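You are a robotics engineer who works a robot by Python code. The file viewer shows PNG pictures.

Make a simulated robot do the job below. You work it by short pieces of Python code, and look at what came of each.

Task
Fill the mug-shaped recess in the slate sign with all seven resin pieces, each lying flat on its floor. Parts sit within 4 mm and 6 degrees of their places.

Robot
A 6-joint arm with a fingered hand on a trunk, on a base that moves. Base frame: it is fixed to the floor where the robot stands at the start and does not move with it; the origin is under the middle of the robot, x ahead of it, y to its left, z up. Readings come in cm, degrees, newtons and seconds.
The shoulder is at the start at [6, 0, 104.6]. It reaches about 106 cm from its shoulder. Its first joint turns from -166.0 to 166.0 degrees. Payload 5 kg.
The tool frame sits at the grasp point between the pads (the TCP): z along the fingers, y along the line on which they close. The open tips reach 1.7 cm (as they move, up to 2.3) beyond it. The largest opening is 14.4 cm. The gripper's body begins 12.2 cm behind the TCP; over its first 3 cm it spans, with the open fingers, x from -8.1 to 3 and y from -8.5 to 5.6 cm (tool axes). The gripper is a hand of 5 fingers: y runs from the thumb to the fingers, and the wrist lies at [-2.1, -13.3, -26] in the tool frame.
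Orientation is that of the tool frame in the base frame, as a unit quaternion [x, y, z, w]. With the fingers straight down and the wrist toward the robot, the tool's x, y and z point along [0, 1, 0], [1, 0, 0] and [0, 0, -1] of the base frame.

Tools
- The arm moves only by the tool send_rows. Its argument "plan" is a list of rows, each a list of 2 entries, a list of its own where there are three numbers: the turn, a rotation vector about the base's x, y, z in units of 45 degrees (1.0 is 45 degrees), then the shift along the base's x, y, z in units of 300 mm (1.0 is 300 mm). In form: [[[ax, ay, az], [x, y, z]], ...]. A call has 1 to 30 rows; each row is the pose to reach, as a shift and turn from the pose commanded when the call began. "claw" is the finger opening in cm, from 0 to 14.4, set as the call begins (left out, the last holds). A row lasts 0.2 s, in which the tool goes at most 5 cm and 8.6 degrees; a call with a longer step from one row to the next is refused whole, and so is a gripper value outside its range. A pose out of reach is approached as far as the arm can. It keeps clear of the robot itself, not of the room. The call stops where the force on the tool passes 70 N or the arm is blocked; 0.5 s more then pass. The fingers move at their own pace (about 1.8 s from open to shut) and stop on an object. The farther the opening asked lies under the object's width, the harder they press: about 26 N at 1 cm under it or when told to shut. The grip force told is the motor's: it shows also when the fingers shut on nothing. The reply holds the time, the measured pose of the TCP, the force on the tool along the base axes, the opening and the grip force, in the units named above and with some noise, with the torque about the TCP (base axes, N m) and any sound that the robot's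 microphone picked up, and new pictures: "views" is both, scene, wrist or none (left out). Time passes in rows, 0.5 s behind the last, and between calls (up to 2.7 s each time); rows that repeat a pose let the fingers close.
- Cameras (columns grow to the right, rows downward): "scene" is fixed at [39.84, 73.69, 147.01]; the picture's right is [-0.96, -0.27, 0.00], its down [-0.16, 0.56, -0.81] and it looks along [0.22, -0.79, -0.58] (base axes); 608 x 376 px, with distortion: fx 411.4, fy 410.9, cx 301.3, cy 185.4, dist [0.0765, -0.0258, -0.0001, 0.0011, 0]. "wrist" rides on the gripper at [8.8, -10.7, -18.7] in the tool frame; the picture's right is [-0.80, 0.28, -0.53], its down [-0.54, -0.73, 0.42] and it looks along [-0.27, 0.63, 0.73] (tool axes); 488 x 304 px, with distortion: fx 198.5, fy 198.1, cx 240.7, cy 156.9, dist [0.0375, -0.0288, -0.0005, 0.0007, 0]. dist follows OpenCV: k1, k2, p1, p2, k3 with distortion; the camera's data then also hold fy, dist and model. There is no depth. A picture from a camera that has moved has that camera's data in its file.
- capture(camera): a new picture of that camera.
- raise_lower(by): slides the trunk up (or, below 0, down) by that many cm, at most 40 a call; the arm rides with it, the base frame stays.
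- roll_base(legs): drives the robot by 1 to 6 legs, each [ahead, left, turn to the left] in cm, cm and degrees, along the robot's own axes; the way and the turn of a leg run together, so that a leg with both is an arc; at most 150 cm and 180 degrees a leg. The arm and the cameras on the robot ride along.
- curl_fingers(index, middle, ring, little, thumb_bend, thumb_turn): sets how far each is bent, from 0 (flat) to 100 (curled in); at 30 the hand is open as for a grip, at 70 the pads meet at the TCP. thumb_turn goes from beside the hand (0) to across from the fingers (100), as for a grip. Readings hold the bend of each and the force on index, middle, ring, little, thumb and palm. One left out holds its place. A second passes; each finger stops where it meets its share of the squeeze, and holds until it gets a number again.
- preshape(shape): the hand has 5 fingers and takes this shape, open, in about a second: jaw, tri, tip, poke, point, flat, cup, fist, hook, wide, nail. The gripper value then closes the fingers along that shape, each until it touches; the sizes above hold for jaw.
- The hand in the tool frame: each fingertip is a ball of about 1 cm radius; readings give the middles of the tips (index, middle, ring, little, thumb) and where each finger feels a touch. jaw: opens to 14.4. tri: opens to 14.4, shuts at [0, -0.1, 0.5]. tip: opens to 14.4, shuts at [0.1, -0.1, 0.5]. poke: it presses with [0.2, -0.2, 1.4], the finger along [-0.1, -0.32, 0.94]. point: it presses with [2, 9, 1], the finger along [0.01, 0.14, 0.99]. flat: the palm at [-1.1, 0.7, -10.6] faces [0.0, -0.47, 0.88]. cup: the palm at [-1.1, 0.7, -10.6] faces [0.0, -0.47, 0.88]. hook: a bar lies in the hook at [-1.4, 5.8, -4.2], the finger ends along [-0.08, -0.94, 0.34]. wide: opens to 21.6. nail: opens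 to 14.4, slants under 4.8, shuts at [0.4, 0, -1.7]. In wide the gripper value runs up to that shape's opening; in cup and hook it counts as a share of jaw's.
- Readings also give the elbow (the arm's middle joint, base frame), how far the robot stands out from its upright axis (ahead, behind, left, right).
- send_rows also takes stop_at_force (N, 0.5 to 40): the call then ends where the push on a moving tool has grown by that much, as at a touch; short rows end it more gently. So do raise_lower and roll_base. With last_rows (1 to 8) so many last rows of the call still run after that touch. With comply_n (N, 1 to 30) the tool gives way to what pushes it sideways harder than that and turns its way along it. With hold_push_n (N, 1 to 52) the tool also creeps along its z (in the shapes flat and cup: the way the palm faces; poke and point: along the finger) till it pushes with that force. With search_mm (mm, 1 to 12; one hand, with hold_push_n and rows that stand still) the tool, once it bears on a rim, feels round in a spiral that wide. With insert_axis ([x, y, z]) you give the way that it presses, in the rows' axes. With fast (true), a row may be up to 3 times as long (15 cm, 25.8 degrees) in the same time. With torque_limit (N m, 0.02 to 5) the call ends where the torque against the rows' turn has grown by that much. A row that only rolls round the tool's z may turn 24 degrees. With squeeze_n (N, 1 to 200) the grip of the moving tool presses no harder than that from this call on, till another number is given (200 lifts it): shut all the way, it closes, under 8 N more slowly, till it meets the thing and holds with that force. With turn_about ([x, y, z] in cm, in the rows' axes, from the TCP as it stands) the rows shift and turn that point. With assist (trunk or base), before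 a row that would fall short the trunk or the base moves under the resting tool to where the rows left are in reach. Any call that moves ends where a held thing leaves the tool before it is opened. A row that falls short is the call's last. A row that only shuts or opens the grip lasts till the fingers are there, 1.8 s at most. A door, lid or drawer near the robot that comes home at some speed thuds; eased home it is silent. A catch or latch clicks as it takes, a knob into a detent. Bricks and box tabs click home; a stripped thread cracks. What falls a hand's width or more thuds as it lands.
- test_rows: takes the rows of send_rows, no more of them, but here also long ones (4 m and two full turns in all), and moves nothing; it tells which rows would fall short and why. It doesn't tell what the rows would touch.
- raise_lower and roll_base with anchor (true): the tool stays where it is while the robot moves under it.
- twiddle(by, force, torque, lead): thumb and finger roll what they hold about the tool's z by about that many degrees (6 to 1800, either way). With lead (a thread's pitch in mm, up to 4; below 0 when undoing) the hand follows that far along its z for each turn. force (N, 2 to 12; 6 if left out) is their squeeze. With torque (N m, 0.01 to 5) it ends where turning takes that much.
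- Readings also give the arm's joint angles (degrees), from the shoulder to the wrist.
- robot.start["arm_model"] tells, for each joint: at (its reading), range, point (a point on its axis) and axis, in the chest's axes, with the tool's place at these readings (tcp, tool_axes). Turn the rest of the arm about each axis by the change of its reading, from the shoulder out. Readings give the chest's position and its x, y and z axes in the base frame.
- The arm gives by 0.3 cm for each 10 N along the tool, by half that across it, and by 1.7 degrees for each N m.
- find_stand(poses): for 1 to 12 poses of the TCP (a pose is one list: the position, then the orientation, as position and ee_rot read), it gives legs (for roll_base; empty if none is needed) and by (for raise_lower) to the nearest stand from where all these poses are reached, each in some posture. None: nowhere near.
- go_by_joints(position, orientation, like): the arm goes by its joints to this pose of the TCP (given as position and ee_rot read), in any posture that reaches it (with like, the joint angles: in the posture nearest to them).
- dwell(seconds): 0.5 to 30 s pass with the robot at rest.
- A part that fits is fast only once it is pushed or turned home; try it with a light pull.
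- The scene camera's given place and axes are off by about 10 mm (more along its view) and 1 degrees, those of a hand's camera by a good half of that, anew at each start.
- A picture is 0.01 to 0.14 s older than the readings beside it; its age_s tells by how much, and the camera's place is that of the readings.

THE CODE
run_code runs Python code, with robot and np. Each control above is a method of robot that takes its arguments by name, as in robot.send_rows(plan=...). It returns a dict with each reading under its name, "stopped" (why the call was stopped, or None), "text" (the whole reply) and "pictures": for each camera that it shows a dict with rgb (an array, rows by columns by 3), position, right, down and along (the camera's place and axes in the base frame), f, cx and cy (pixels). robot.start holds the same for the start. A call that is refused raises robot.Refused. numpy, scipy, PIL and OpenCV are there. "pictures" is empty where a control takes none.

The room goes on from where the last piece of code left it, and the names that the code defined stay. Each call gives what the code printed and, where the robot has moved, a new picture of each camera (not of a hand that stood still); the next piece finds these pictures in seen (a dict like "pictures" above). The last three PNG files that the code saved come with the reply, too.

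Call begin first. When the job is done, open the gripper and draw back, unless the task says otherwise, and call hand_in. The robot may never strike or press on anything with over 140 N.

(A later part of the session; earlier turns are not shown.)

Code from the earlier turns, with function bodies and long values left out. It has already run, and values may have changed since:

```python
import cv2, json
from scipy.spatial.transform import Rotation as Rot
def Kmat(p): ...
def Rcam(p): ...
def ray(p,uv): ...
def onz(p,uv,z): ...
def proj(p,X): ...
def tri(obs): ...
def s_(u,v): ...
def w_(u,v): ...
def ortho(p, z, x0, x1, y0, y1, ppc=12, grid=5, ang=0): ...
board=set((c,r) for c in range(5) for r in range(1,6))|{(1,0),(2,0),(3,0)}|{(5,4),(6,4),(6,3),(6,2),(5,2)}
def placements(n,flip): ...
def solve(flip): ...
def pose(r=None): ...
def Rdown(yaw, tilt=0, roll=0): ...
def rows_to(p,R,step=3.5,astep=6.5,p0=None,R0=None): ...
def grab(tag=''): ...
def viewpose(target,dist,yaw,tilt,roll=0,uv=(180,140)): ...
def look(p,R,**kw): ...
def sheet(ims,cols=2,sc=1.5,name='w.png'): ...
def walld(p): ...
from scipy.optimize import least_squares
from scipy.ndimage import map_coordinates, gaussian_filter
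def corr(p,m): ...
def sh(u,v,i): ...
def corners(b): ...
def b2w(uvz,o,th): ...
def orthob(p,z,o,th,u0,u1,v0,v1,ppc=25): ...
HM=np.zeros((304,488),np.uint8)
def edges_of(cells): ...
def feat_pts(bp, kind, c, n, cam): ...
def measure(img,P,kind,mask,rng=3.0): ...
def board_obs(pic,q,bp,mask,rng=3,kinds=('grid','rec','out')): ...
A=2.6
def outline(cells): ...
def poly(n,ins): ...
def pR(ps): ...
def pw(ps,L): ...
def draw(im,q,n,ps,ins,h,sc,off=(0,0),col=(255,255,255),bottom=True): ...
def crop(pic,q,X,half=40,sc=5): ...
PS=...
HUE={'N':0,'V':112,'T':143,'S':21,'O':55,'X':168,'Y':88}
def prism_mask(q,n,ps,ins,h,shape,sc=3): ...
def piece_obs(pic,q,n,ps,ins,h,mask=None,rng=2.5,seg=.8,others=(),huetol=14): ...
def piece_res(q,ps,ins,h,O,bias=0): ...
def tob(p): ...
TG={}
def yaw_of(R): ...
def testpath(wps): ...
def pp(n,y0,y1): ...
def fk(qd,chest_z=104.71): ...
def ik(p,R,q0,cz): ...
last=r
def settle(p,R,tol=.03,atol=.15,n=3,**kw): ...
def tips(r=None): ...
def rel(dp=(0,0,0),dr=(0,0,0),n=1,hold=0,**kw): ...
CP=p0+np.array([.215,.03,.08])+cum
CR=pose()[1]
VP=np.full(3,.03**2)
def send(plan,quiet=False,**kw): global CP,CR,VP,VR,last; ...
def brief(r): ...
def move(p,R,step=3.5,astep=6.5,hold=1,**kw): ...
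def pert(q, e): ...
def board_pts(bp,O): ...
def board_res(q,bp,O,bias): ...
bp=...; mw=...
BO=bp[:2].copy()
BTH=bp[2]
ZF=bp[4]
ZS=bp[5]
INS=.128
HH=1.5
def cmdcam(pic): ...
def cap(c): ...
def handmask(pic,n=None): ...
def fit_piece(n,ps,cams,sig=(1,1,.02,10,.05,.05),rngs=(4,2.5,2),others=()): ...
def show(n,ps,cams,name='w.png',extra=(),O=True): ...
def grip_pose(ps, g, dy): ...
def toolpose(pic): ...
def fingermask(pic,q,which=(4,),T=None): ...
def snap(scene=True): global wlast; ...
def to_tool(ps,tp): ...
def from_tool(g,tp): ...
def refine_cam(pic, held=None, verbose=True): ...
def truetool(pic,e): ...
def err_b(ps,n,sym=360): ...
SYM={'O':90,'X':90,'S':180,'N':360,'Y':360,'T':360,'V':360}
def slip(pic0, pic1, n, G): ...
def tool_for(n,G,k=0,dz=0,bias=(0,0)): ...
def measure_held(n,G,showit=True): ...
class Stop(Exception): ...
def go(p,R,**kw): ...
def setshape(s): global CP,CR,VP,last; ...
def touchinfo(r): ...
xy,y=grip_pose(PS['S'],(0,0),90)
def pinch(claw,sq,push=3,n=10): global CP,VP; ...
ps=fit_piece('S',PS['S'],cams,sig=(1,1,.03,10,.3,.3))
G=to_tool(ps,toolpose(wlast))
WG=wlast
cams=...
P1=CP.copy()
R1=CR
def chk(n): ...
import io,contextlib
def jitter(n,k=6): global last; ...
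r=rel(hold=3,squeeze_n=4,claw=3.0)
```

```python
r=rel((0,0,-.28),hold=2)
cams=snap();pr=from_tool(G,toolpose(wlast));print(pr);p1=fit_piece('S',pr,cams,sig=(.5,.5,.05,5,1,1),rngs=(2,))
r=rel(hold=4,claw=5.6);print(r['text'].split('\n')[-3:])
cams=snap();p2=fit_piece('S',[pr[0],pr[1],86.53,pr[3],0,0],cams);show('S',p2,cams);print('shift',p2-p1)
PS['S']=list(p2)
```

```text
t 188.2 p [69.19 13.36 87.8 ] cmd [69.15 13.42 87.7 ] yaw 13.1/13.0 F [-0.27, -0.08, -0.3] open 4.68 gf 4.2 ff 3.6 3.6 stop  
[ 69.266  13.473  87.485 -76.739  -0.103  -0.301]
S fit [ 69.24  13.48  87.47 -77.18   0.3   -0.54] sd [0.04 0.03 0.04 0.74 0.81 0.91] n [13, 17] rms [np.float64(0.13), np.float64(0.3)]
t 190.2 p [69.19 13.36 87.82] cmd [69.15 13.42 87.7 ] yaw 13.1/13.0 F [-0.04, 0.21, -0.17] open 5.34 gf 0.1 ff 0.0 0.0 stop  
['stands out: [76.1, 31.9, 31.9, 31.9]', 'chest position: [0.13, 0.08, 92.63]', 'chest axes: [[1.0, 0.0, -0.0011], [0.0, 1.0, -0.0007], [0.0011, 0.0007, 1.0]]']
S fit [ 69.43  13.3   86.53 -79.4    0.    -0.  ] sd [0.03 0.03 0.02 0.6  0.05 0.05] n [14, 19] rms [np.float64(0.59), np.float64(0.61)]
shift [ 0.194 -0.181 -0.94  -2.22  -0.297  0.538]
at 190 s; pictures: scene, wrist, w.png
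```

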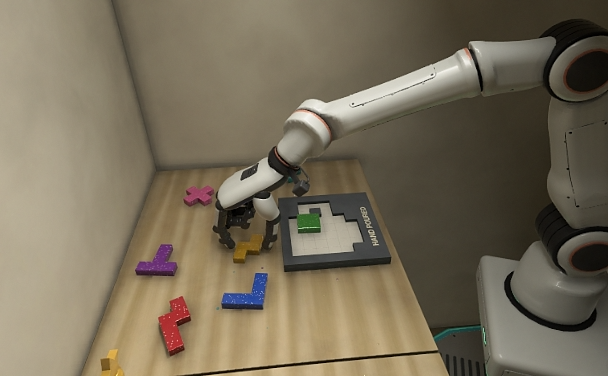

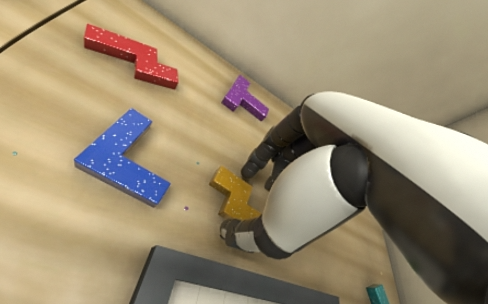

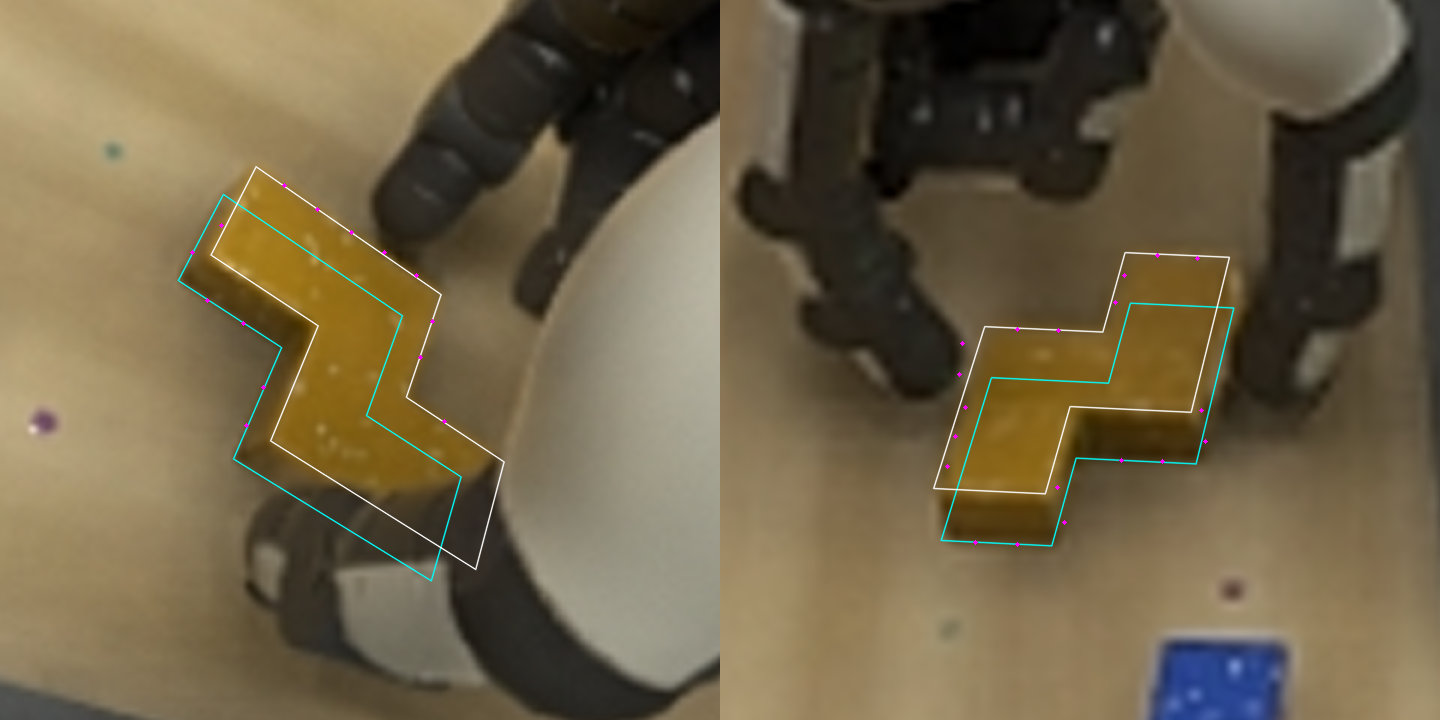

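```python
p3=fit_piece('S',p2,cams,sig=(1,1,.6,10,10,10),rngs=(3,2,2));print(last['finger forces'],last.get('touch'))
r=rel(hold=4,claw=6.6)
cams=snap();p4=fit_piece('S',p2,cams,sig=(1,1,.6,10,10,10),rngs=(3,2,2));p2=fit_piece('S',p2,cams);show('S',p2,cams);print('shift',p2-p1)
PS['S']=list(p2)
```

```text
S fit [ 69.38  13.31  86.54 -78.17   0.55  -2.8 ] sd [0.05 0.04 0.07 0.94 1.26 2.08] n [14, 19] rms [np.float64(0.11), np.float64(0.59)]
[0.0, 0.0, 0.1, 0.1, 0.0, 0.0] None
t 191.8 p [69.19 13.35 87.82] cmd [69.15 13.42 87.7 ] yaw 13.1/13.0 F [-0.14, 0.17, 0.08] open 6.2 gf 0.0 ff 0.1 0.0 stop  
S fit [ 69.32  13.33  86.59 -78.1    0.39  -3.32] sd [0.05 0.04 0.07 0.92 1.3  2.05] n [15, 20] rms [np.float64(0.14), np.float64(0.4)]
S fit [ 69.39  13.3   86.54 -79.67   0.    -0.  ] sd [0.03 0.03 0.02 0.61 0.05 0.05] n [15, 19] rms [np.float64(0.59), np.float64(0.44)]
shift [ 0.157 -0.184 -0.934 -2.494 -0.297  0.536]
at 192 s; pictures: scene, wrist, w.png
```

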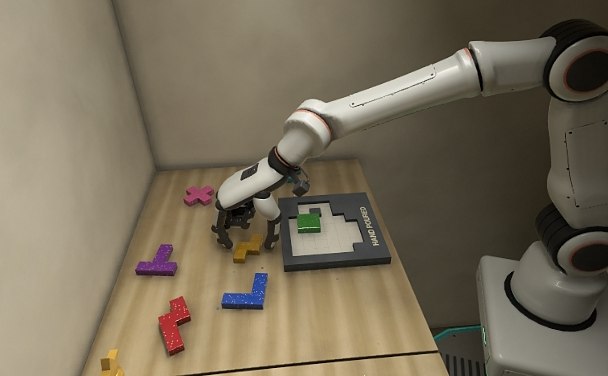

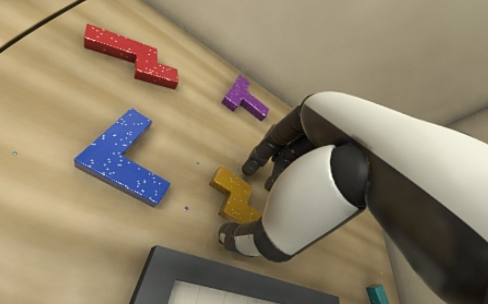

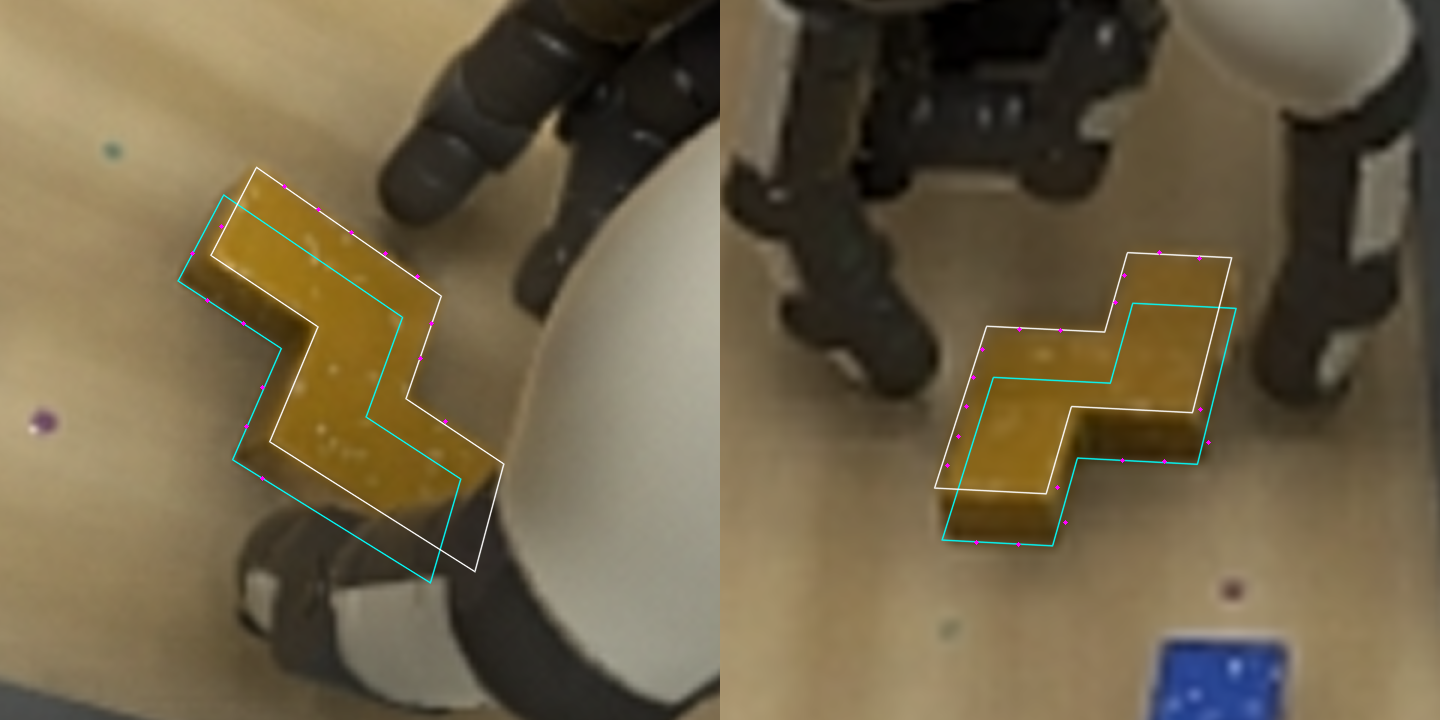

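```python
def refine_cam(pic,held=None,skip=(),verbose=True):
    q0=corr(pic,mw);m=cv2.dilate(fingermask(pic,q0,(0,4)),np.ones((5,5),np.uint8))|HM
    if held: m|=cv2.dilate(prism_mask(q0,held[0],held[1],0,HH,m.shape,1),np.ones((5,5),np.uint8));skip=tuple(skip)+(held[0],)
    mb=m.copy();loose=[]
    for n,ps in PS.items():
        if held and n==held[0]:continue
        cc=(np.array(ps[:3])-q0['position'])@Rcam(q0)
        if cc[2]<3 or np.hypot(cc[0],cc[1])>1.6*cc[2]:continue
        mb|=cv2.dilate(prism_mask(q0,n,ps,0,HH,m.shape,1),np.ones((3,3),np.uint8))
        if n not in skip and ps[2]<87: loose.append(n)
    e=np.zeros(6)
    for rg in (2.5,1.7):
        q=pert(q0,e);O=board_obs(pic,q,bp,mb,rg);OP={n:piece_obs(pic,q,n,PS[n],INS,HH,m,rg+.3) for n in loose}
        def rs(x):
            q=pert(q0,x);return np.concatenate([board_res(q,bp,O,bp[11])/.18]+[piece_res(q,PS[n],INS,HH,OP[n])/.5 for n in loose]+[x[:3]/.09,x[3:]/.15])
        f=least_squares(rs,e,loss='soft_l1',f_scale=1.2);e=f.x
    if verbose:print('cam corr',e.round(2),'n',len(O),sum(map(len,OP.values())),'nrms',np.std(f.fun).round(2),'sd',np.sqrt(np.diag(np.linalg.inv(f.jac.T@f.jac))).round(2))
    return pert(q0,e),e
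q,e=refine_cam(wlast,skip=('S',));cams[0]=(wlast,q,cams[0][2])
fit_piece('S',p2,cams[:1]);fit_piece('S',p2,cams[1:]);p2=fit_piece('S',p2,cams);PS['S']=list(p2)
q,e=refine_cam(WG,skip=('S',));ps=fit_piece('S',p1*[1,1,0,1,0,0]+[0,0,86.53,0,0,0],[(WG,q,cams[0][2])]);print(to_tool(ps,truetool(WG,e))[0],G[0])
```

```text
cam corr [-0.09 -0.02 -0.05 -0.04 -0.08  0.01] n 11 78 nrms 0.76 sd [0.01 0.02 0.02 0.05 0.1  0.04]
S fit [ 69.3   13.29  86.54 -79.48  -0.    -0.  ] sd [0.03 0.03 0.02 0.68 0.05 0.05] n [15] rms [np.float64(0.58)]
S fit [ 69.33  13.29  86.54 -79.08   0.    -0.  ] sd [0.04 0.05 0.02 0.91 0.05 0.05] n [19] rms [np.float64(0.45)]
S fit [ 69.31  13.29  86.53 -79.3   -0.    -0.  ] sd [0.02 0.03 0.02 0.53 0.05 0.05] n [15, 19] rms [np.float64(0.58), np.float64(0.46)]
cam corr [-0.07  0.05 -0.01 -0.03 -0.18  0.02] n 11 76 nrms 0.69 sd [0.01 0.02 0.02 0.05 0.1  0.04]
S fit [ 69.11  13.5   86.53 -76.48  -0.    -0.  ] sd [0.03 0.03 0.02 0.65 0.05 0.05] n [13] rms [np.float64(0.08)]
[-0.019  0.025  0.2  ] [-0.012  0.018  0.207]
at 192 s; pictures: none, as the robot has not moved
```

```python
go(CP+[0,0,5],CR,step=1.5)
xy,y=grip_pose(PS['O'],(0.95,0),90);print(xy,y,tob(xy)/A)
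go([*xy,93],Rdown(60));go([*xy,93],Rdown(y),claw=5.9);go([*xy,90.3],Rdown(y),step=1,hold=2)
def locate(n,showit=True,zsig=.02):
    cams=snap();q,e=refine_cam(wlast,skip=(n,));cams[0]=(wlast,q,cams[0][2])
    ps=fit_piece(n,PS[n],cams,sig=(1,1,zsig,10,.05,.05),others=[(k,v) for k,v in PS.items() if k!=n])
    if showit:show(n,ps,cams)
    tp=truetool(wlast,e);print('tool true',tp[0].round(2),'yaw %.1f'%yaw_of(tp[1]),'z axis',tp[1].apply([0,0,1]).round(3),'minus cmd',(tp[0]-CP).round(2))
    return ps,tp
ps,tp=locate('O');print('tips in cells',tob(tp[0]+tp[1].apply(np.array(last['fingertips'])[[0,4]]))/A)
```

```text
t 193.0 p [69.17 13.54 92.67] cmd [69.15 13.45 92.7 ] yaw 13.1/13.0 F [0.3, 0.8, 0.2] open 6.2 gf 0.1 ff 0.1 0.0 stop  
[59.352  3.793] 108.03424601105219 [3.888 4.661]
t 195.3 p [59.43  3.69 92.98] cmd [59.39  3.75 92.99] yaw 60.3/60.1 F [0.1, -0.3, 0.5] open 6.21 gf 0.1 ff 0.0 0.1 stop  
t 197.3 p [59.32  3.78 92.99] cmd [59.34  3.79 93.  ] yaw 107.9/108.0 F [-0.1, -0.3, -0.2] open 5.75 gf 0.1 ff 0.0 0.0 stop  
t 198.4 p [59.27  3.85 90.42] cmd [59.33  3.81 90.34] yaw 107.9/108.0 F [0.28, -0.12, -0.44] open 5.75 gf 0.0 ff 0.1 0.0 stop  
cam corr [ 0.02 -0.13 -0.08  0.04 -0.07 -0.09] n 63 8 nrms 0.72 sd [0.01 0.01 0.01 0.06 0.05 0.04]
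O fit [58.4   3.49 87.9  17.54 -0.   -0.  ] sd [0.03 0.05 0.02 1.05 0.05 0.05] n [7, 9] rms [np.float64(0.08), np.float64(0.66)]
tool true [59.26  3.89 90.37] yaw 108.0 z axis [ 0.    -0.002 -1.   ] minus cmd [-0.07  0.08  0.03]
tips in cells [[2.289 4.727]
 [5.358 4.569]]
at 198 s; pictures: scene, wrist, w.png
```

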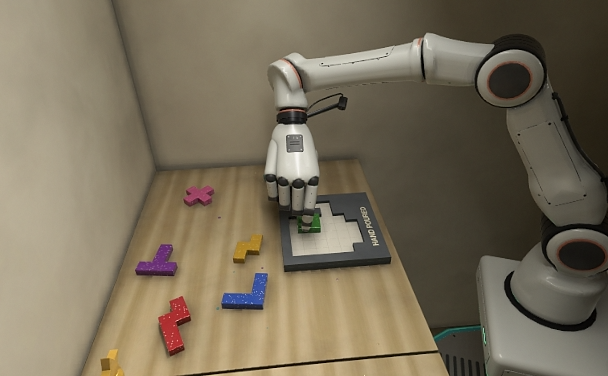

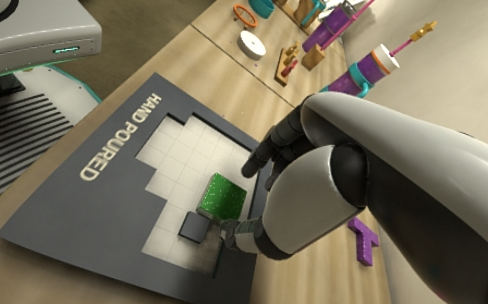

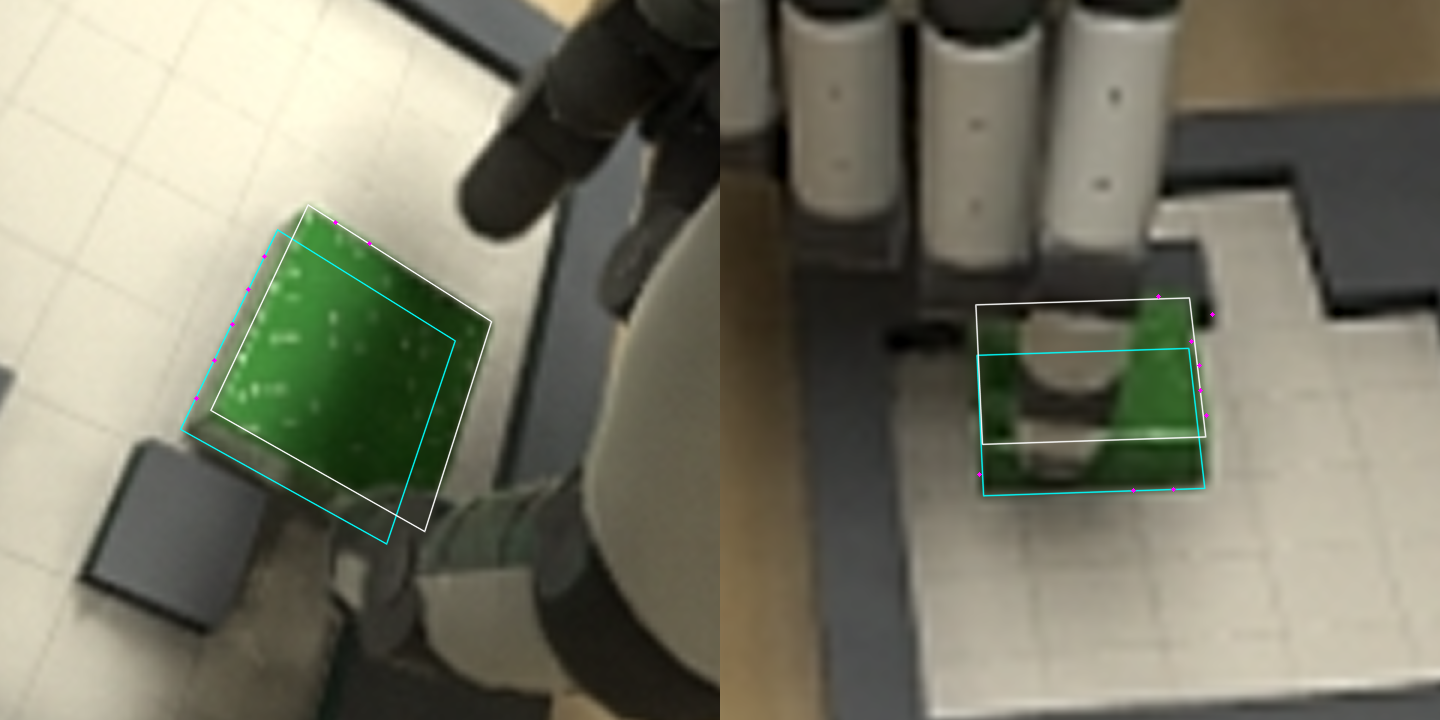

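```python
PS['O']=list(ps)
def touchdown(zexp,above=.45,below=.5,f=3):
    r=move([CP[0],CP[1],zexp+above],CR,step=.35,hold=0,stop_at_force=3,quiet=True)
    if not r['stopped']: r=move([CP[0],CP[1],zexp-below],CR,step=.08,hold=0,stop_at_force=f,quiet=True)
    print('contact at %.2f, expected %.2f'%(r['position'][2],zexp),r.get('touch'),r['finger forces']);return r
def register(n,z):
    global G,WG
    cams=snap();q,e=refine_cam(wlast,skip=(n,));cams[0]=(wlast,q,cams[0][2])
    p0=np.array(PS[n]);p0[2]=z
    ps=fit_piece(n,p0,cams,sig=(1,1,.03,10,.3,.3),others=[(k,v) for k,v in PS.items() if k!=n]);G=to_tool(ps,truetool(wlast,e));WG=wlast;print('G',G[0]);show(n,ps,cams)
    return ps
go(CP+[0,-.08,0],Rdown(y,0),quiet=True)
r=touchdown(ZF+1.76)
if abs(r['position'][2]-ZF-1.76)>.3: raise Stop('early')
r=pinch(3.0,4.5,3);touchinfo(r);ps=register('O',ZF+HH)
r=rel((0,0,.5),n=2,hold=2);chk('O')
```

```text
t 202.5 p [59.28  3.69 88.23] cmd [59.32  3.71 88.23] yaw 107.9/108.0 F [-0.4, 0.2, -0.2] open 5.74 gf 0.0 ff 0.3 0.1 stop stopped in row 7: the force on the tool changed by as much a 
contact at 88.23, expected 88.15 [[0.41, 4.18, 1.8], None, None, None, None] [0.3, 0.1, 0.0, 0.1, 0.1, 0.0]
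t 205.7 p [59.31  3.82 88.15] cmd [59.32  3.71 88.23] yaw 108.2/108.0 F [-0.31, -0.32, 3.24] open 4.48 gf 3.8 ff 11.1 6.4 stop  
   tool z 88.14 (read 88.15) tips [[0.02, 3.29, 0.54], [0.04, -3.49, 0.41]] tip heights [2.585 2.708] touch [[0.2, 2.95, 1.11], None, None, None, [-0.05, -2.66, 0.4]] F [-0.31, -0.32, 3.24] [11.1, 0.0, 0.0, 0.0, 6.4, 0.1]
cam corr [-0.01  0.09  0.04  0.08 -0.05 -0.07] n 63 5 nrms 0.72 sd [0.01 0.01 0.01 0.06 0.05 0.04]
O fit [58.4   3.55 87.89 18.56  0.04 -0.01] sd [0.03 0.06 0.03 1.06 0.3  0.3 ] n [6, 7] rms [np.float64(0.07), np.float64(0.29)]
G [0.857 0.004 0.292]
t 206.5 p [59.22  3.73 88.62] cmd [59.3   3.72 88.63] yaw 107.9/108.0 F [-0.3, -0.01, -0.61] open 4.4 gf 5.0 ff 5.8 5.8 stop  
slip px [ 0.03 -0.02 -0.41] ncc 0.94
    4.4 5.0 [0.02, 3.29, 0.54] [0.04, -3.49, 0.41] [[-0.03, 2.52, 0.62], None, None, None, [-0.02, -2.61, 0.44]]
at 207 s; pictures: scene, wrist, w.png
```

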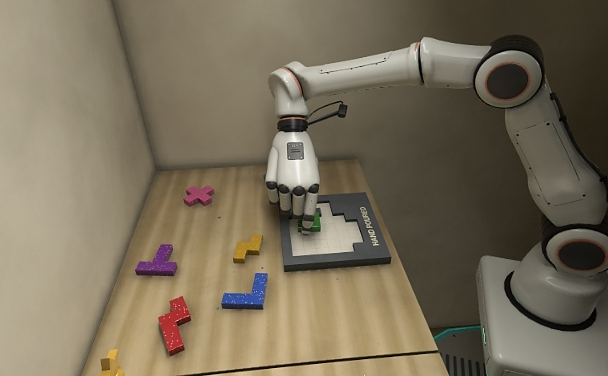

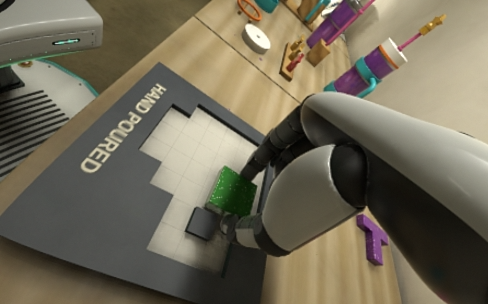

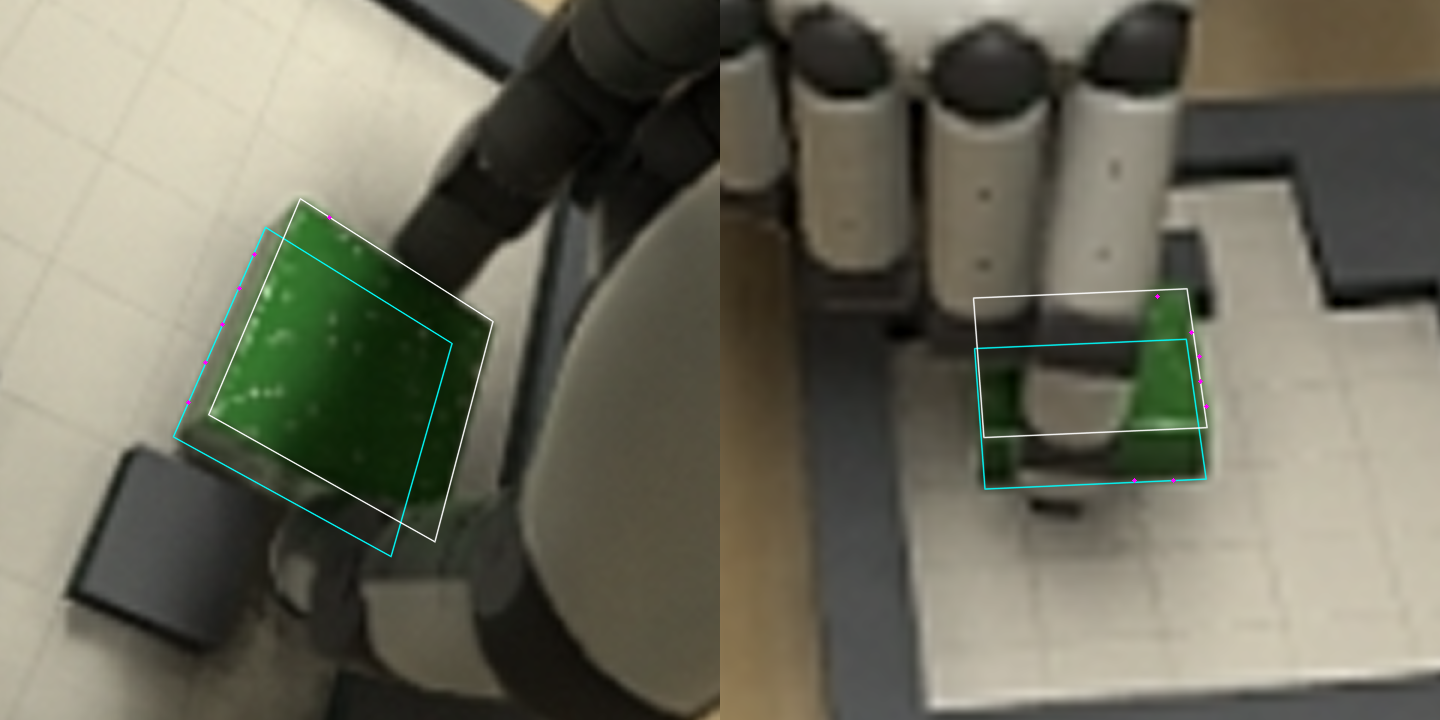

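```python
def bvec(du,dv,dz=0): return b2w([du,dv,dz],(0,0),BTH)[0]
import types
src_old=piece_obs
def piece_obs(pic,q,n,ps,ins,h,mask=None,rng=2.5,seg=.7,others=(),huetol=14):
    cc=(np.array(ps[:3])-q['position'])@Rcam(q)
    if cc[2]<1 or np.hypot(cc[0],cc[1])>1.6*cc[2]:return []
    rgb=pic['rgb'].astype(float);H,W=rgb.shape[:2]
    pm=prism_mask(q,n,ps,ins,h,(H,W));P=poly(n,0);out=[]
    om=np.zeros_like(pm);dme=np.linalg.norm(np.array(ps[:3])-q['position'])
    near=[(on,ops) for on,ops in others if np.linalg.norm(np.array(ops[:2])-ps[:2])<12]
    for on,ops in near: om|=prism_mask(q,on,ops,ins,h,(H,W))
    camL=pR(ps).inv().apply(q['position']-np.array(ps[:3]))
    s=np.arange(-rng-1.5,rng+1.51,.25)
    for i in range(len(P)):
        a,b=P[i-1],P[i];L=np.linalg.norm(b-a);t=(b-a)/L;nn=np.array([t[1],-t[0]])
        k=max(1,int((L-.8)/seg))
        for j in range(k):
            c=a+t*(.4+(L-.8)*(j+.5)/k);bot=(camL[:2]-c)@nn>0;z=-h if bot else 0
            ci=c-nn*ins
            XW=pw(ps,[[*ci,z],[*(ci+t*seg/2),z],[*(ci-t*seg/2),z],[*(ci+nn*.3),z]]);U=proj(q,XW)
            if bot and XW[0,2]<ZS and XW[0,2]>ZF-.3:
                # hidden by the rim?
                d=q['position']-XW[0];hit=False
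                for zz in (ZS,(ZS+XW[0,2])/2):
                    cb=tob(XW[0]+d*(zz-XW[0,2]+.05)/d[2])/A
                    if tuple(np.floor(cb).astype(int)) not in board and -1<cb[0]<8 and -1.7<cb[1]<6.8:hit=True
                if hit:continue
            tt=U[1]-U[2];Lp=np.linalg.norm(tt);tt/=Lp;m=np.array([-tt[1],tt[0]])
            if m@(U[3]-U[0])<0:m=-m
            xy=U[0][None,None]+s[:,None,None]*m+np.linspace(-.5,.5,5)[None,:,None]*Lp*tt
            if xy[...,0].min()<1 or xy[...,1].min()<1 or xy[...,0].max()>W-2 or xy[...,1].max()>H-2:continue
            cx=xy[abs(s)<2.1]
            if mask is not None and mask[cx[...,1].round().astype(int),cx[...,0].round().astype(int)].any():continue
            o=np.round((xy[s>1.0]+.5)*3-.5).astype(int)
            if pm[o[...,1],o[...,0]].any() or (bot and om[o[...,1],o[...,0]].any()):continue
            pr=np.stack([map_coordinates(rgb[...,ch],[xy[...,1],xy[...,0]],order=1).mean(1) for ch in range(3)],1)
            cin=pr[:6].mean(0);co=pr[-6:].mean(0);d=cin-co
            hsv=cv2.cvtColor(np.clip(cin,0,255).astype(np.uint8)[None,None],cv2.COLOR_RGB2HSV)[0,0].astype(int)
            if abs((hsv[0]-HUE[n]+90)%180-90)>(huetol+8 if hsv[2]<70 and n!='S' else huetol) or hsv[1]<(150 if n=='S' else 70) or hsv[2]<14 or np.linalg.norm(d)<25:continue
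            d=d-.75*d.mean()
            g=-np.gradient(gaussian_filter(pr@d,1.5));g[:5]=-1e9;g[-5:]=-1e9;ii=np.argmax(g)
            if ii<=5 or ii>=len(s)-6:continue
            dd=.5*(g[ii-1]-g[ii+1])/(g[ii-1]-2*g[ii]+g[ii+1])
            out.append((c,nn,bot,U[0]+m*(s[ii]+dd*.25),m))
    return out
def measure_held(n,showit=True):
    cams=snap();q,e=refine_cam(wlast,(n,from_tool(G,toolpose(wlast))));slip(WG,wlast,n,G)
    tp=truetool(wlast,e);ps=from_tool(G,tp);print('held err (u,v,z,yaw,rx,ry)',err_b(ps,n,SYM[n]).round(2),'tool-cmd',(tp[0]-CP).round(2))
    cams[0]=(wlast,q,cams[0][2]);oth=[(k,v) for k,v in PS.items() if k!=n];R=[ps]
    with contextlib.redirect_stdout(io.StringIO()):
        p2=fit_piece(n,ps,cams[:1],sig=(.5,.5,.02,5,.2,.2),rngs=(2,),others=oth);n2=len(fit_piece.O[0])
        p3=fit_piece(n,ps,cams[1:],sig=(.5,.5,.02,5,.2,.2),rngs=(2,),others=oth);n3=len(fit_piece.O[0])
        p4=fit_piece(n,ps,cams,sig=(.5,.5,.15,5,2,2),rngs=(2,),others=oth)
    print(' wrist',err_b(p2,n,SYM[n]).round(2),n2,' scene',err_b(p3,n,SYM[n]).round(2),n3,' both ',err_b(p4,n,SYM[n]).round(2))
    if showit:show(n,p2,cams,extra=[(n,np.array(TG[n])+[0,0,ZS-ZF-HH,0,0,0])])
    return ps,p2,p3,p4
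def shift_held(n,ps,want,dz=0,dyaw=True,**kw):
    # move so that the piece's (u,v,yaw) error becomes want
    e=err_b(ps,n,SYM[n]);a=(want[2]-e[3]) if dyaw else 0;r=Rot.from_euler('z',a,degrees=True)
    c=np.array(ps[:3]);p=c+r.apply(CP-c)+bvec(want[0]-e[0],want[1]-e[1],dz)
    return move(p,r*CR,**kw)
go(CP+bvec(-2.7,-.3),CR,step=.8,stop_at_force=3)
M=measure_held('O',False)
r=shift_held('O',M[1],(-.35,.4,0),step=.8,stop_at_force=3)
M=measure_held('O')
```

```text
t 208.0 p [58.08  6.09 88.59] cmd [58.06  6.12 88.62] yaw 107.9/108.0 F [-0.1, 1.2, 0.0] open 4.39 gf 4.4 ff 5.8 5.8 stop  
cam corr [-0.07 -0.02  0.    0.   -0.02 -0.03] n 57 15 nrms 0.54 sd [0.01 0.01 0.01 0.06 0.04 0.04]
slip px [-0.03 -0.   -0.2 ] ncc 0.95
held err (u,v,z,yaw,rx,ry) [-0.44  8.26  0.42 -2.45 -0.27 -0.14] tool-cmd [-0.04  0.05 -0.01]
 wrist [-0.4   8.29  0.43 -2.87 -0.26 -0.17] 16  scene [-0.37  8.24  0.42 -3.1  -0.26 -0.13] 15  both  [-0.36  8.24  0.49 -3.11  0.06 -1.11]
t 211.6 p [50.6   3.34 88.56] cmd [50.67  3.3  88.6 ] yaw 110.9/110.9 F [-0.6, -0.6, 0.4] open 4.39 gf 4.9 ff 5.8 5.7 stop  
cam corr [-0.12 -0.06 -0.02  0.06 -0.03  0.05] n 15 17 nrms 0.61 sd [0.03 0.03 0.03 0.12 0.07 0.1 ]
slip px [0.23 0.   0.04] ncc 0.76
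held err (u,v,z,yaw,rx,ry) [-0.42  0.28  0.4   0.59 -0.2  -0.13] tool-cmd [-0.12  0.04 -0.01]
 wrist [-0.39  0.36  0.4   0.38 -0.19 -0.13] 13  scene [-0.29  0.1   0.4  -2.   -0.2  -0.13] 11  both  [-0.31  0.2   0.61 -1.31 -1.49 -2.83]
at 212 s; pictures: scene, wrist, w.png
```

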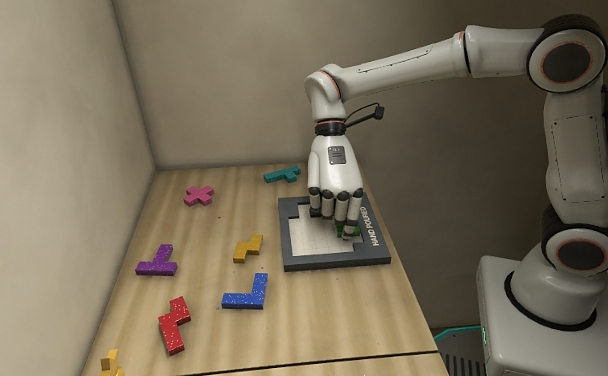

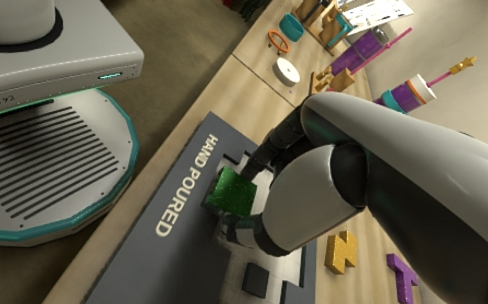

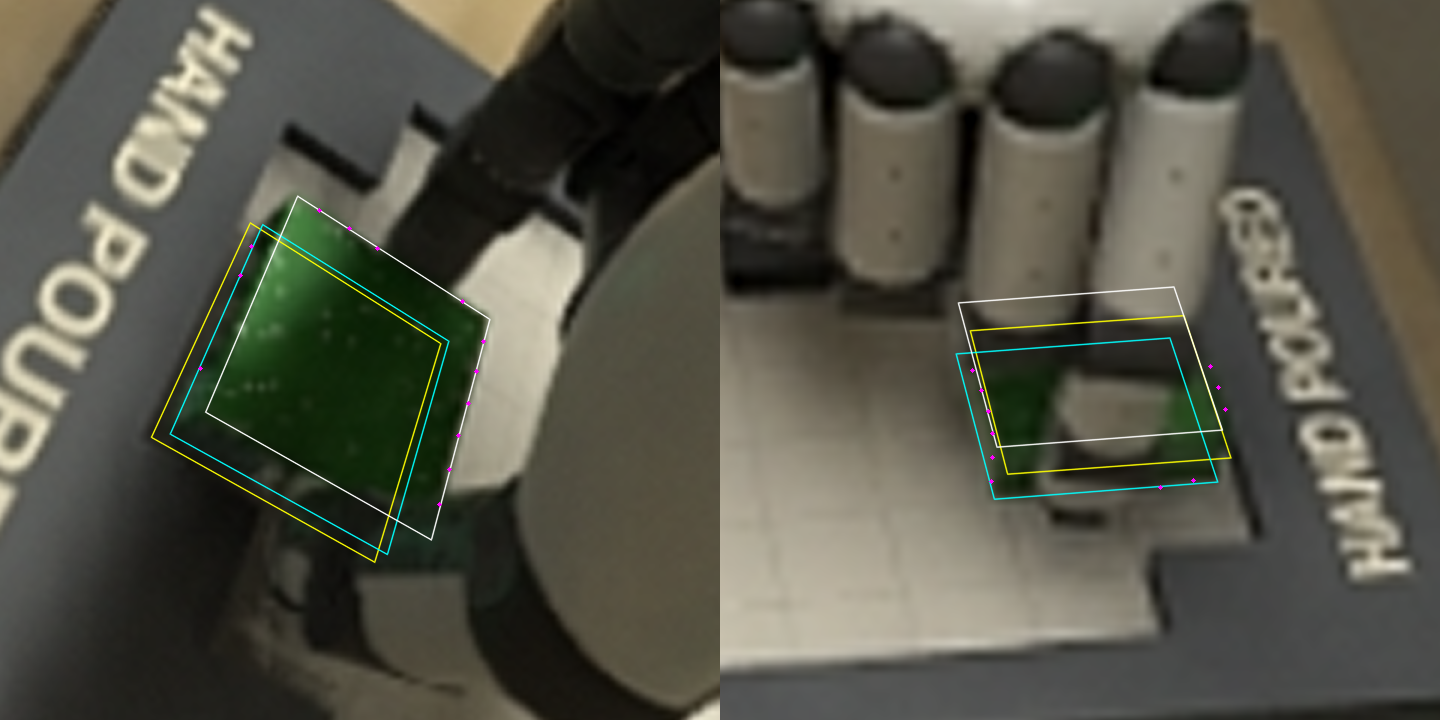

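```python
r=shift_held('O',(np.array(M[0])+M[1])/2,(0.03,0.0,0),step=.12,stop_at_force=2.5)
r=move(CP+[0,0,-.6],CR,step=.08,hold=0,stop_at_force=2.5);print(r.get('touch'))
M=measure_held('O',False)
r=rel((0,0,.06),hold=4,claw=5.5)
go(CP+[0,0,3],CR,step=.7);go(CP+[0,0,3],CR)
def inspect(names,target=None,yaw=20,tilt=30,dist=27,uv=(175,135),showit=True):
    p,R=viewpose(target if target is not None else [*b2w([8,7,0],BO,BTH)[0][:2],87],dist,yaw,tilt,0,uv)
    if p[2]<92.5: p[2]=92.5
    go(p,R,hold=2,quiet=True);return remeasure(names,showit)
def remeasure(names,showit=True):
    cams=snap();q,e=refine_cam(wlast,skip=names);cams[0]=(wlast,q,cams[0][2])
    for n in names:
        oth=[(k,v) for k,v in PS.items() if k!=n];p0=np.array(PS[n])
        with contextlib.redirect_stdout(io.StringIO()):
            pf=fit_piece(n,p0,cams,sig=(1,1,.5,10,8,8),rngs=(3,2,1.7),others=oth)
            p0[2]=ZF+HH;p0[4:]=0;ps=fit_piece(n,p0,cams,rngs=(3,2,1.7),others=oth)
        print(n,'flat',err_b(ps,n,SYM[n]).round(2),[len(o) for o in fit_piece.O],[np.median(abs(piece_res(c[1],ps,INS,HH,o))).round(2) if o else 0 for c,o in zip(cams,fit_piece.O)],'free',err_b(pf,n,SYM[n]).round(2))
        PS[n]=list(ps)
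    if showit:
        ims=[]
        for p,q,m in cams:
            sc=4 if p['rgb'].shape[0]==304 else 7;half=364//sc;im,off=crop(p,q,b2w([8.5,7.5,87.5],BO,BTH)[0],half,sc)
            ims.append(im.copy())
            for n in names:draw(im,q,n,PS[n],INS,HH,sc,off,bottom=False)
            ims.append(im)
        sheet([ims[0],ims[2]],2,1,'raw.png');sheet([ims[1],ims[3]],2,1,'w.png')
    return cams
PS['O']=list(M[1]);PS['O'][2]=ZF+HH
go(CP+[0,0,1],Rdown(65,15),quiet=True)
cams=inspect(['O'])
```

```text
t 213.0 p [50.46  2.76 88.65] cmd [50.52  2.77 88.61] yaw 110.5/110.4 F [0.4, 0.7, -0.6] open 4.38 gf 4.3 ff 5.7 5.9 stop  
t 214.9 p [50.5   2.77 88.26] cmd [50.52  2.77 88.26] yaw 110.6/110.4 F [0.8, 0.1, -0.2] open 4.37 gf 4.4 ff 5.7 6.7 stop stopped in row 7: the force on the tool changed by as much a 
[[0.0, 2.51, 0.6], None, None, None, [0.06, -2.71, 0.48]]
cam corr [-0.14  0.02 -0.02  0.2  -0.05 -0.07] n 14 15 nrms 0.64 sd [0.03 0.03 0.04 0.16 0.07 0.09]
slip px [0.21 0.03 0.05] ncc 0.77
held err (u,v,z,yaw,rx,ry) [-0.05  0.01  0.04  0.1  -0.16  0.04] tool-cmd [-0.08  0.11 -0.04]
 wrist [-0.01  0.08  0.04 -0.35 -0.16  0.04] 10  scene [ 0.18 -0.11  0.04 -2.43 -0.16  0.04] 11  both  [ 0.06 -0.02  0.18 -0.9  -0.76 -0.98]
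t 216.9 p [50.5   2.78 88.27] cmd [50.52  2.77 88.32] yaw 110.6/110.4 F [0.83, 0.46, 0.71] open 5.55 gf 0.0 ff 0.0 0.8 stop  
t 218.4 p [50.41  2.77 91.28] cmd [50.5   2.77 91.29] yaw 110.5/110.4 F [0.0, 0.6, -0.4] open 5.65 gf 0.1 ff 0.0 0.0 stop  
t 219.2 p [50.45  2.8  94.24] cmd [50.49  2.78 94.27] yaw 110.5/110.4 F [1.1, 0.6, 0.5] open 5.65 gf 0.1 ff 0.0 0.0 stop  
cam corr [-0.01  0.06  0.02  0.06 -0.11 -0.03] n 81 29 nrms 0.54 sd [0.01 0.01 0.02 0.08 0.05 0.03]
O flat [-0.01  0.03  0.01 -0.71 -0.    0.  ] [15, 24] [np.float64(0.21), np.float64(0.1)] free [-0.01  0.06  0.04 -1.01 -1.49  3.22]
at 223 s; pictures: scene, wrist, raw.png, w.png
```

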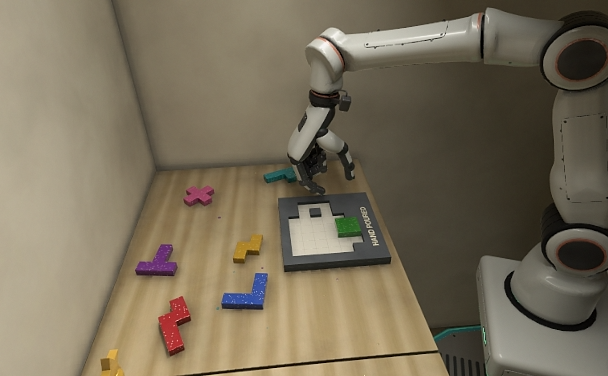

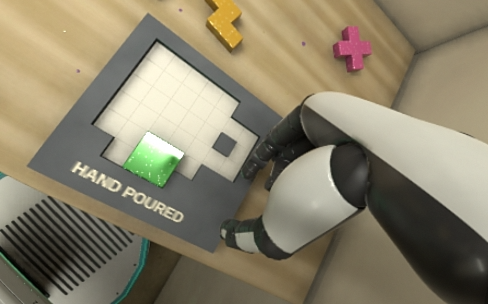

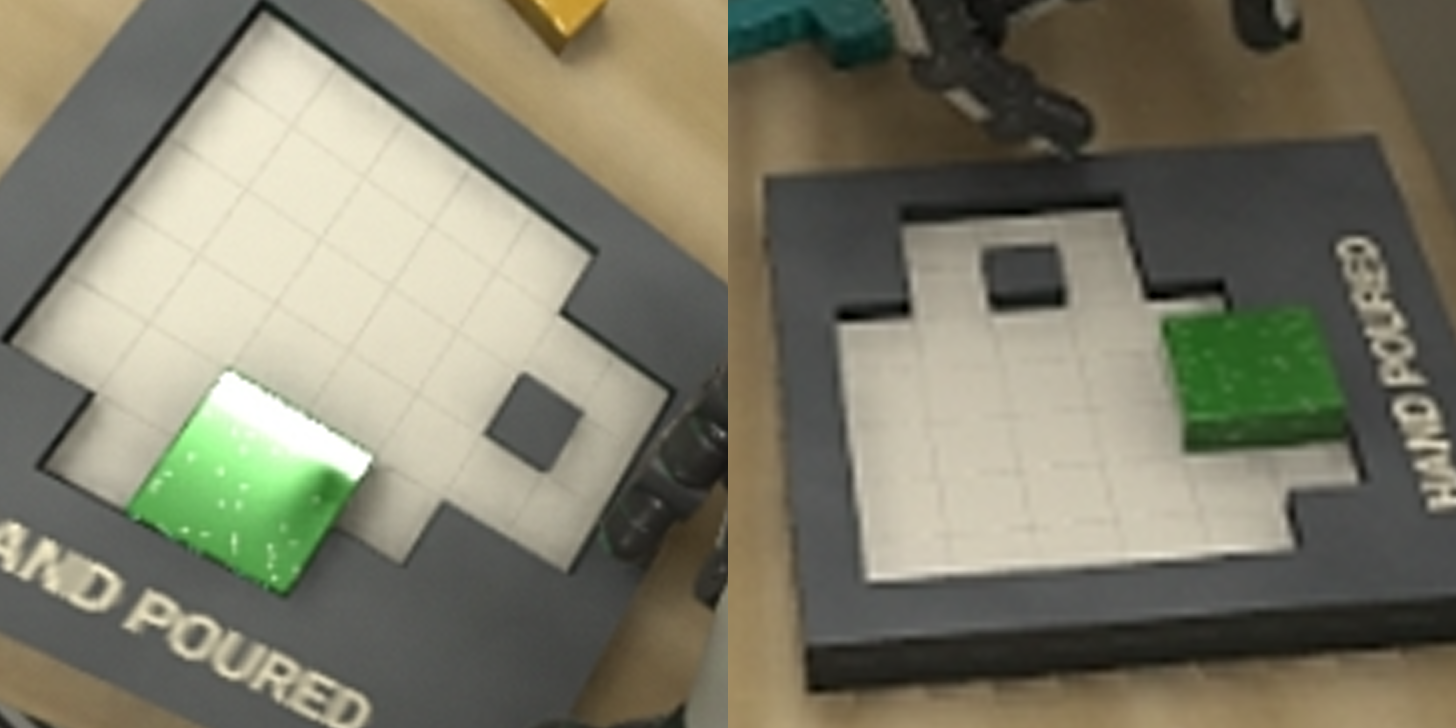

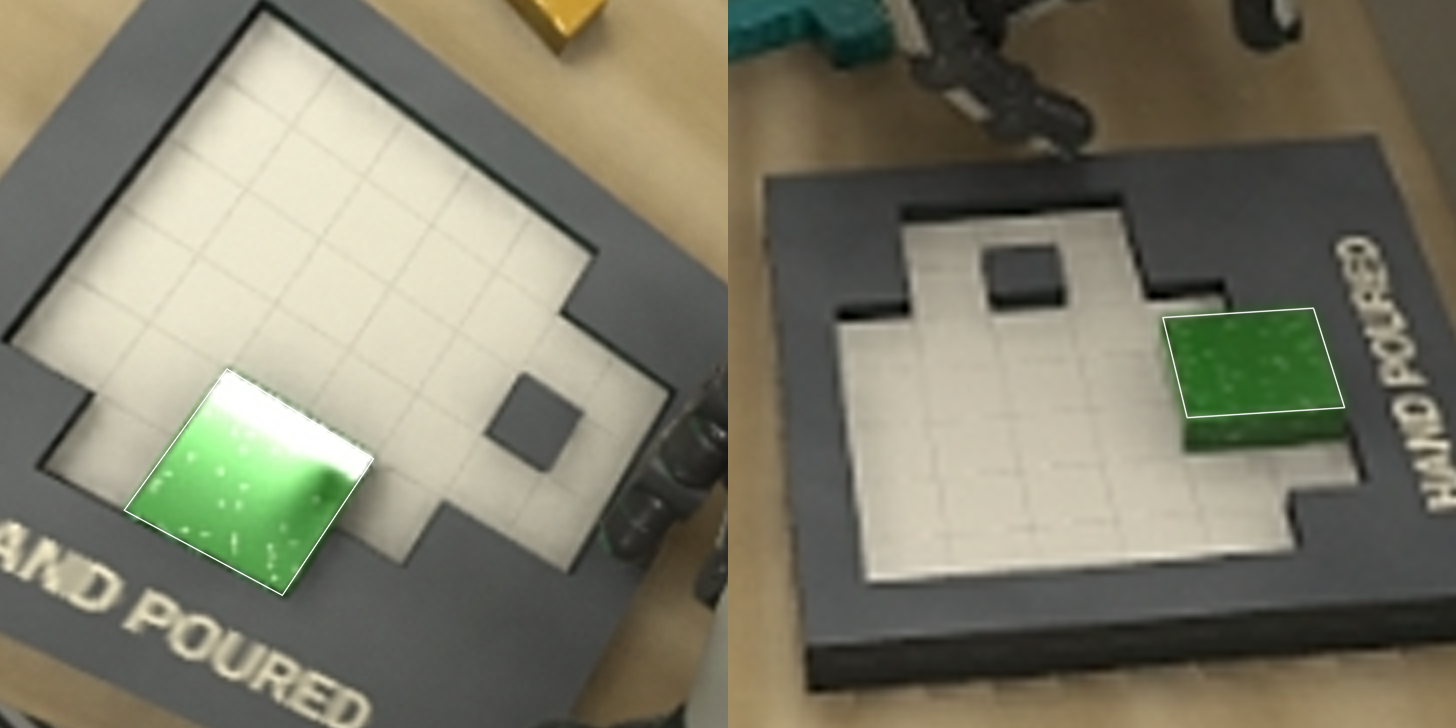

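```python
def approach(n,g,dy,op,via=None):
    xy,y=grip_pose(PS[n],g,dy);y=(y+180)%360-180;print(xy,y)
    for v in (via or []): go(v[0],Rdown(v[1]),quiet=True)
    go([*xy,94],Rdown(y),claw=op,quiet=True,hold=2);go([*xy,89.2],Rdown(y),step=1.2,hold=2,stop_at_force=5,quiet=True)
    ps,tp=locate(n);PS[n]=list(ps)
    xy,y=grip_pose(ps,g,dy);d=xy-tp[0][:2];dyaw=(y-yaw_of(tp[1])+180)%360-180;print('correct',d.round(2),round(dyaw,2),last['fingertips'][0],last['fingertips'][4])
    go(CP+[*d,0],Rot.from_euler('z',dyaw,degrees=True)*CR,quiet=True)
go(CP+[0,3,3],Rdown(10,10),quiet=True)
approach('X',(0,0),0,8.8,via=[([75,2,96],-10)])
```

```text
[88.665 -1.673] -27.02499097165986
Traceback (most recent call last):
  File "code36", line 6, in locate
    cams=snap();q,e=refine_cam(wlast,skip=(n,));cams[0]=(wlast,q,cams[0][2])
                    ~~~~~~~~~~^^^^^^^^^^^^^^^^^
  File "code35", line 14, in refine_cam
    q=pert(q0,e);O=board_obs(pic,q,bp,mb,rg);OP={n:piece_obs(pic,q,n,PS[n],INS,HH,m,rg+.3) for n in loose}
                   ~~~~~~~~~^^^^^^^^^^^^^^^^
  File "code12", line 60, in board_obs
    m=measure(img,proj(q,feat_pts(bp,kind,c,n,q)),kind,mask,rng)
  File "code12", line 30, in measure
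    xy=c[None,None]+s[:,None,None]*n+w[None,:,None]*t
       ~~~~~~~~~~~~~~~~~~~~~~~~~~~~~^~~~~~~~~~~~~~~~~
numpy._core._exceptions._ArrayMemoryError: Unable to allocate 72.3 GiB for an array with shape (33, 147068694, 2) and data type float64
at 231 s; pictures: scene, wrist
```

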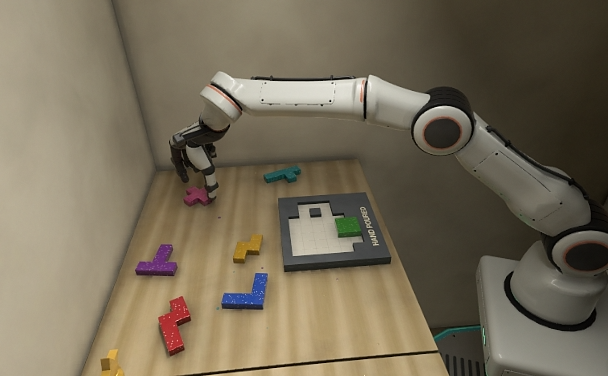

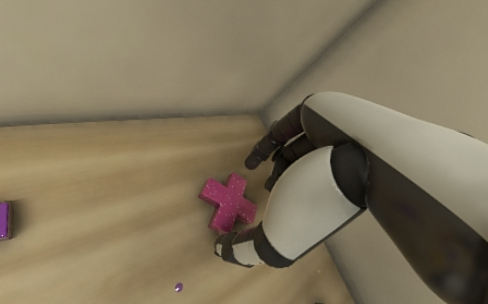

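```python
def proj(p,X):
    X=np.array(X,float).reshape(-1,3)
    c=(X-np.array(p['position']))@Rcam(p);z=np.maximum(c[:,2],1e-3)
    x=c[:,0]/z; y=c[:,1]/z; k1,k2,p1,p2,k3=p['dist']
    r=np.hypot(x,y);k=np.where(r>1.75,1.75/np.maximum(r,1e-9),1);x=x*k;y=y*k
    r2=x*x+y*y; f=1+k1*r2+k2*r2*r2+k3*r2**3
    xd=x*f+2*p1*x*y+p2*(r2+2*x*x); yd=y*f+p1*(r2+2*y*y)+2*p2*x*y
    return np.c_[p['f']*xd+p['cx'],p['fy']*yd+p['cy']]
_measure=measure
def measure(img,P,kind,mask,rng=3.0):
    H,W=img.shape
    if P[:,0].min()<2 or P[:,1].min()<2 or P[:,0].max()>W-3 or P[:,1].max()>H-3 or np.linalg.norm(P[1]-P[2])<.5:return None
    return _measure(img,P,kind,mask,rng)
def align(n,g,dy):
    ps,tp=locate(n);PS[n]=list(ps)
    xy,y=grip_pose(ps,g,dy);d=xy-tp[0][:2];dyaw=(y-yaw_of(tp[1])+180)%360-180;print('correct',d.round(2),round(dyaw,2),last['fingertips'][0],last['fingertips'][4])
    go(CP+[*d,0],Rot.from_euler('z',dyaw,degrees=True)*CR,quiet=True)
align('X',(0,0),0)
```

```text
cam corr [0. 0. 0. 0. 0. 0.] n 0 0 nrms 0.0 sd [0.09 0.09 0.09 0.15 0.15 0.15]
X fit [ 88.66  -1.78  86.53 -26.69  -0.    -0.  ] sd [0.03 0.03 0.02 0.46 0.05 0.05] n [16, 15] rms [np.float64(0.62), np.float64(0.42)]
tool true [88.53 -1.68 89.14] yaw -27.0 z axis [ 0.002  0.003 -1.   ] minus cmd [-0.11 -0.03 -0.08]
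correct [ 0.13 -0.1 ] 0.27 [-0.01, 5.32, 0.56] [-0.01, -5.51, 0.41]
at 232 s; pictures: scene, wrist, w.png
```

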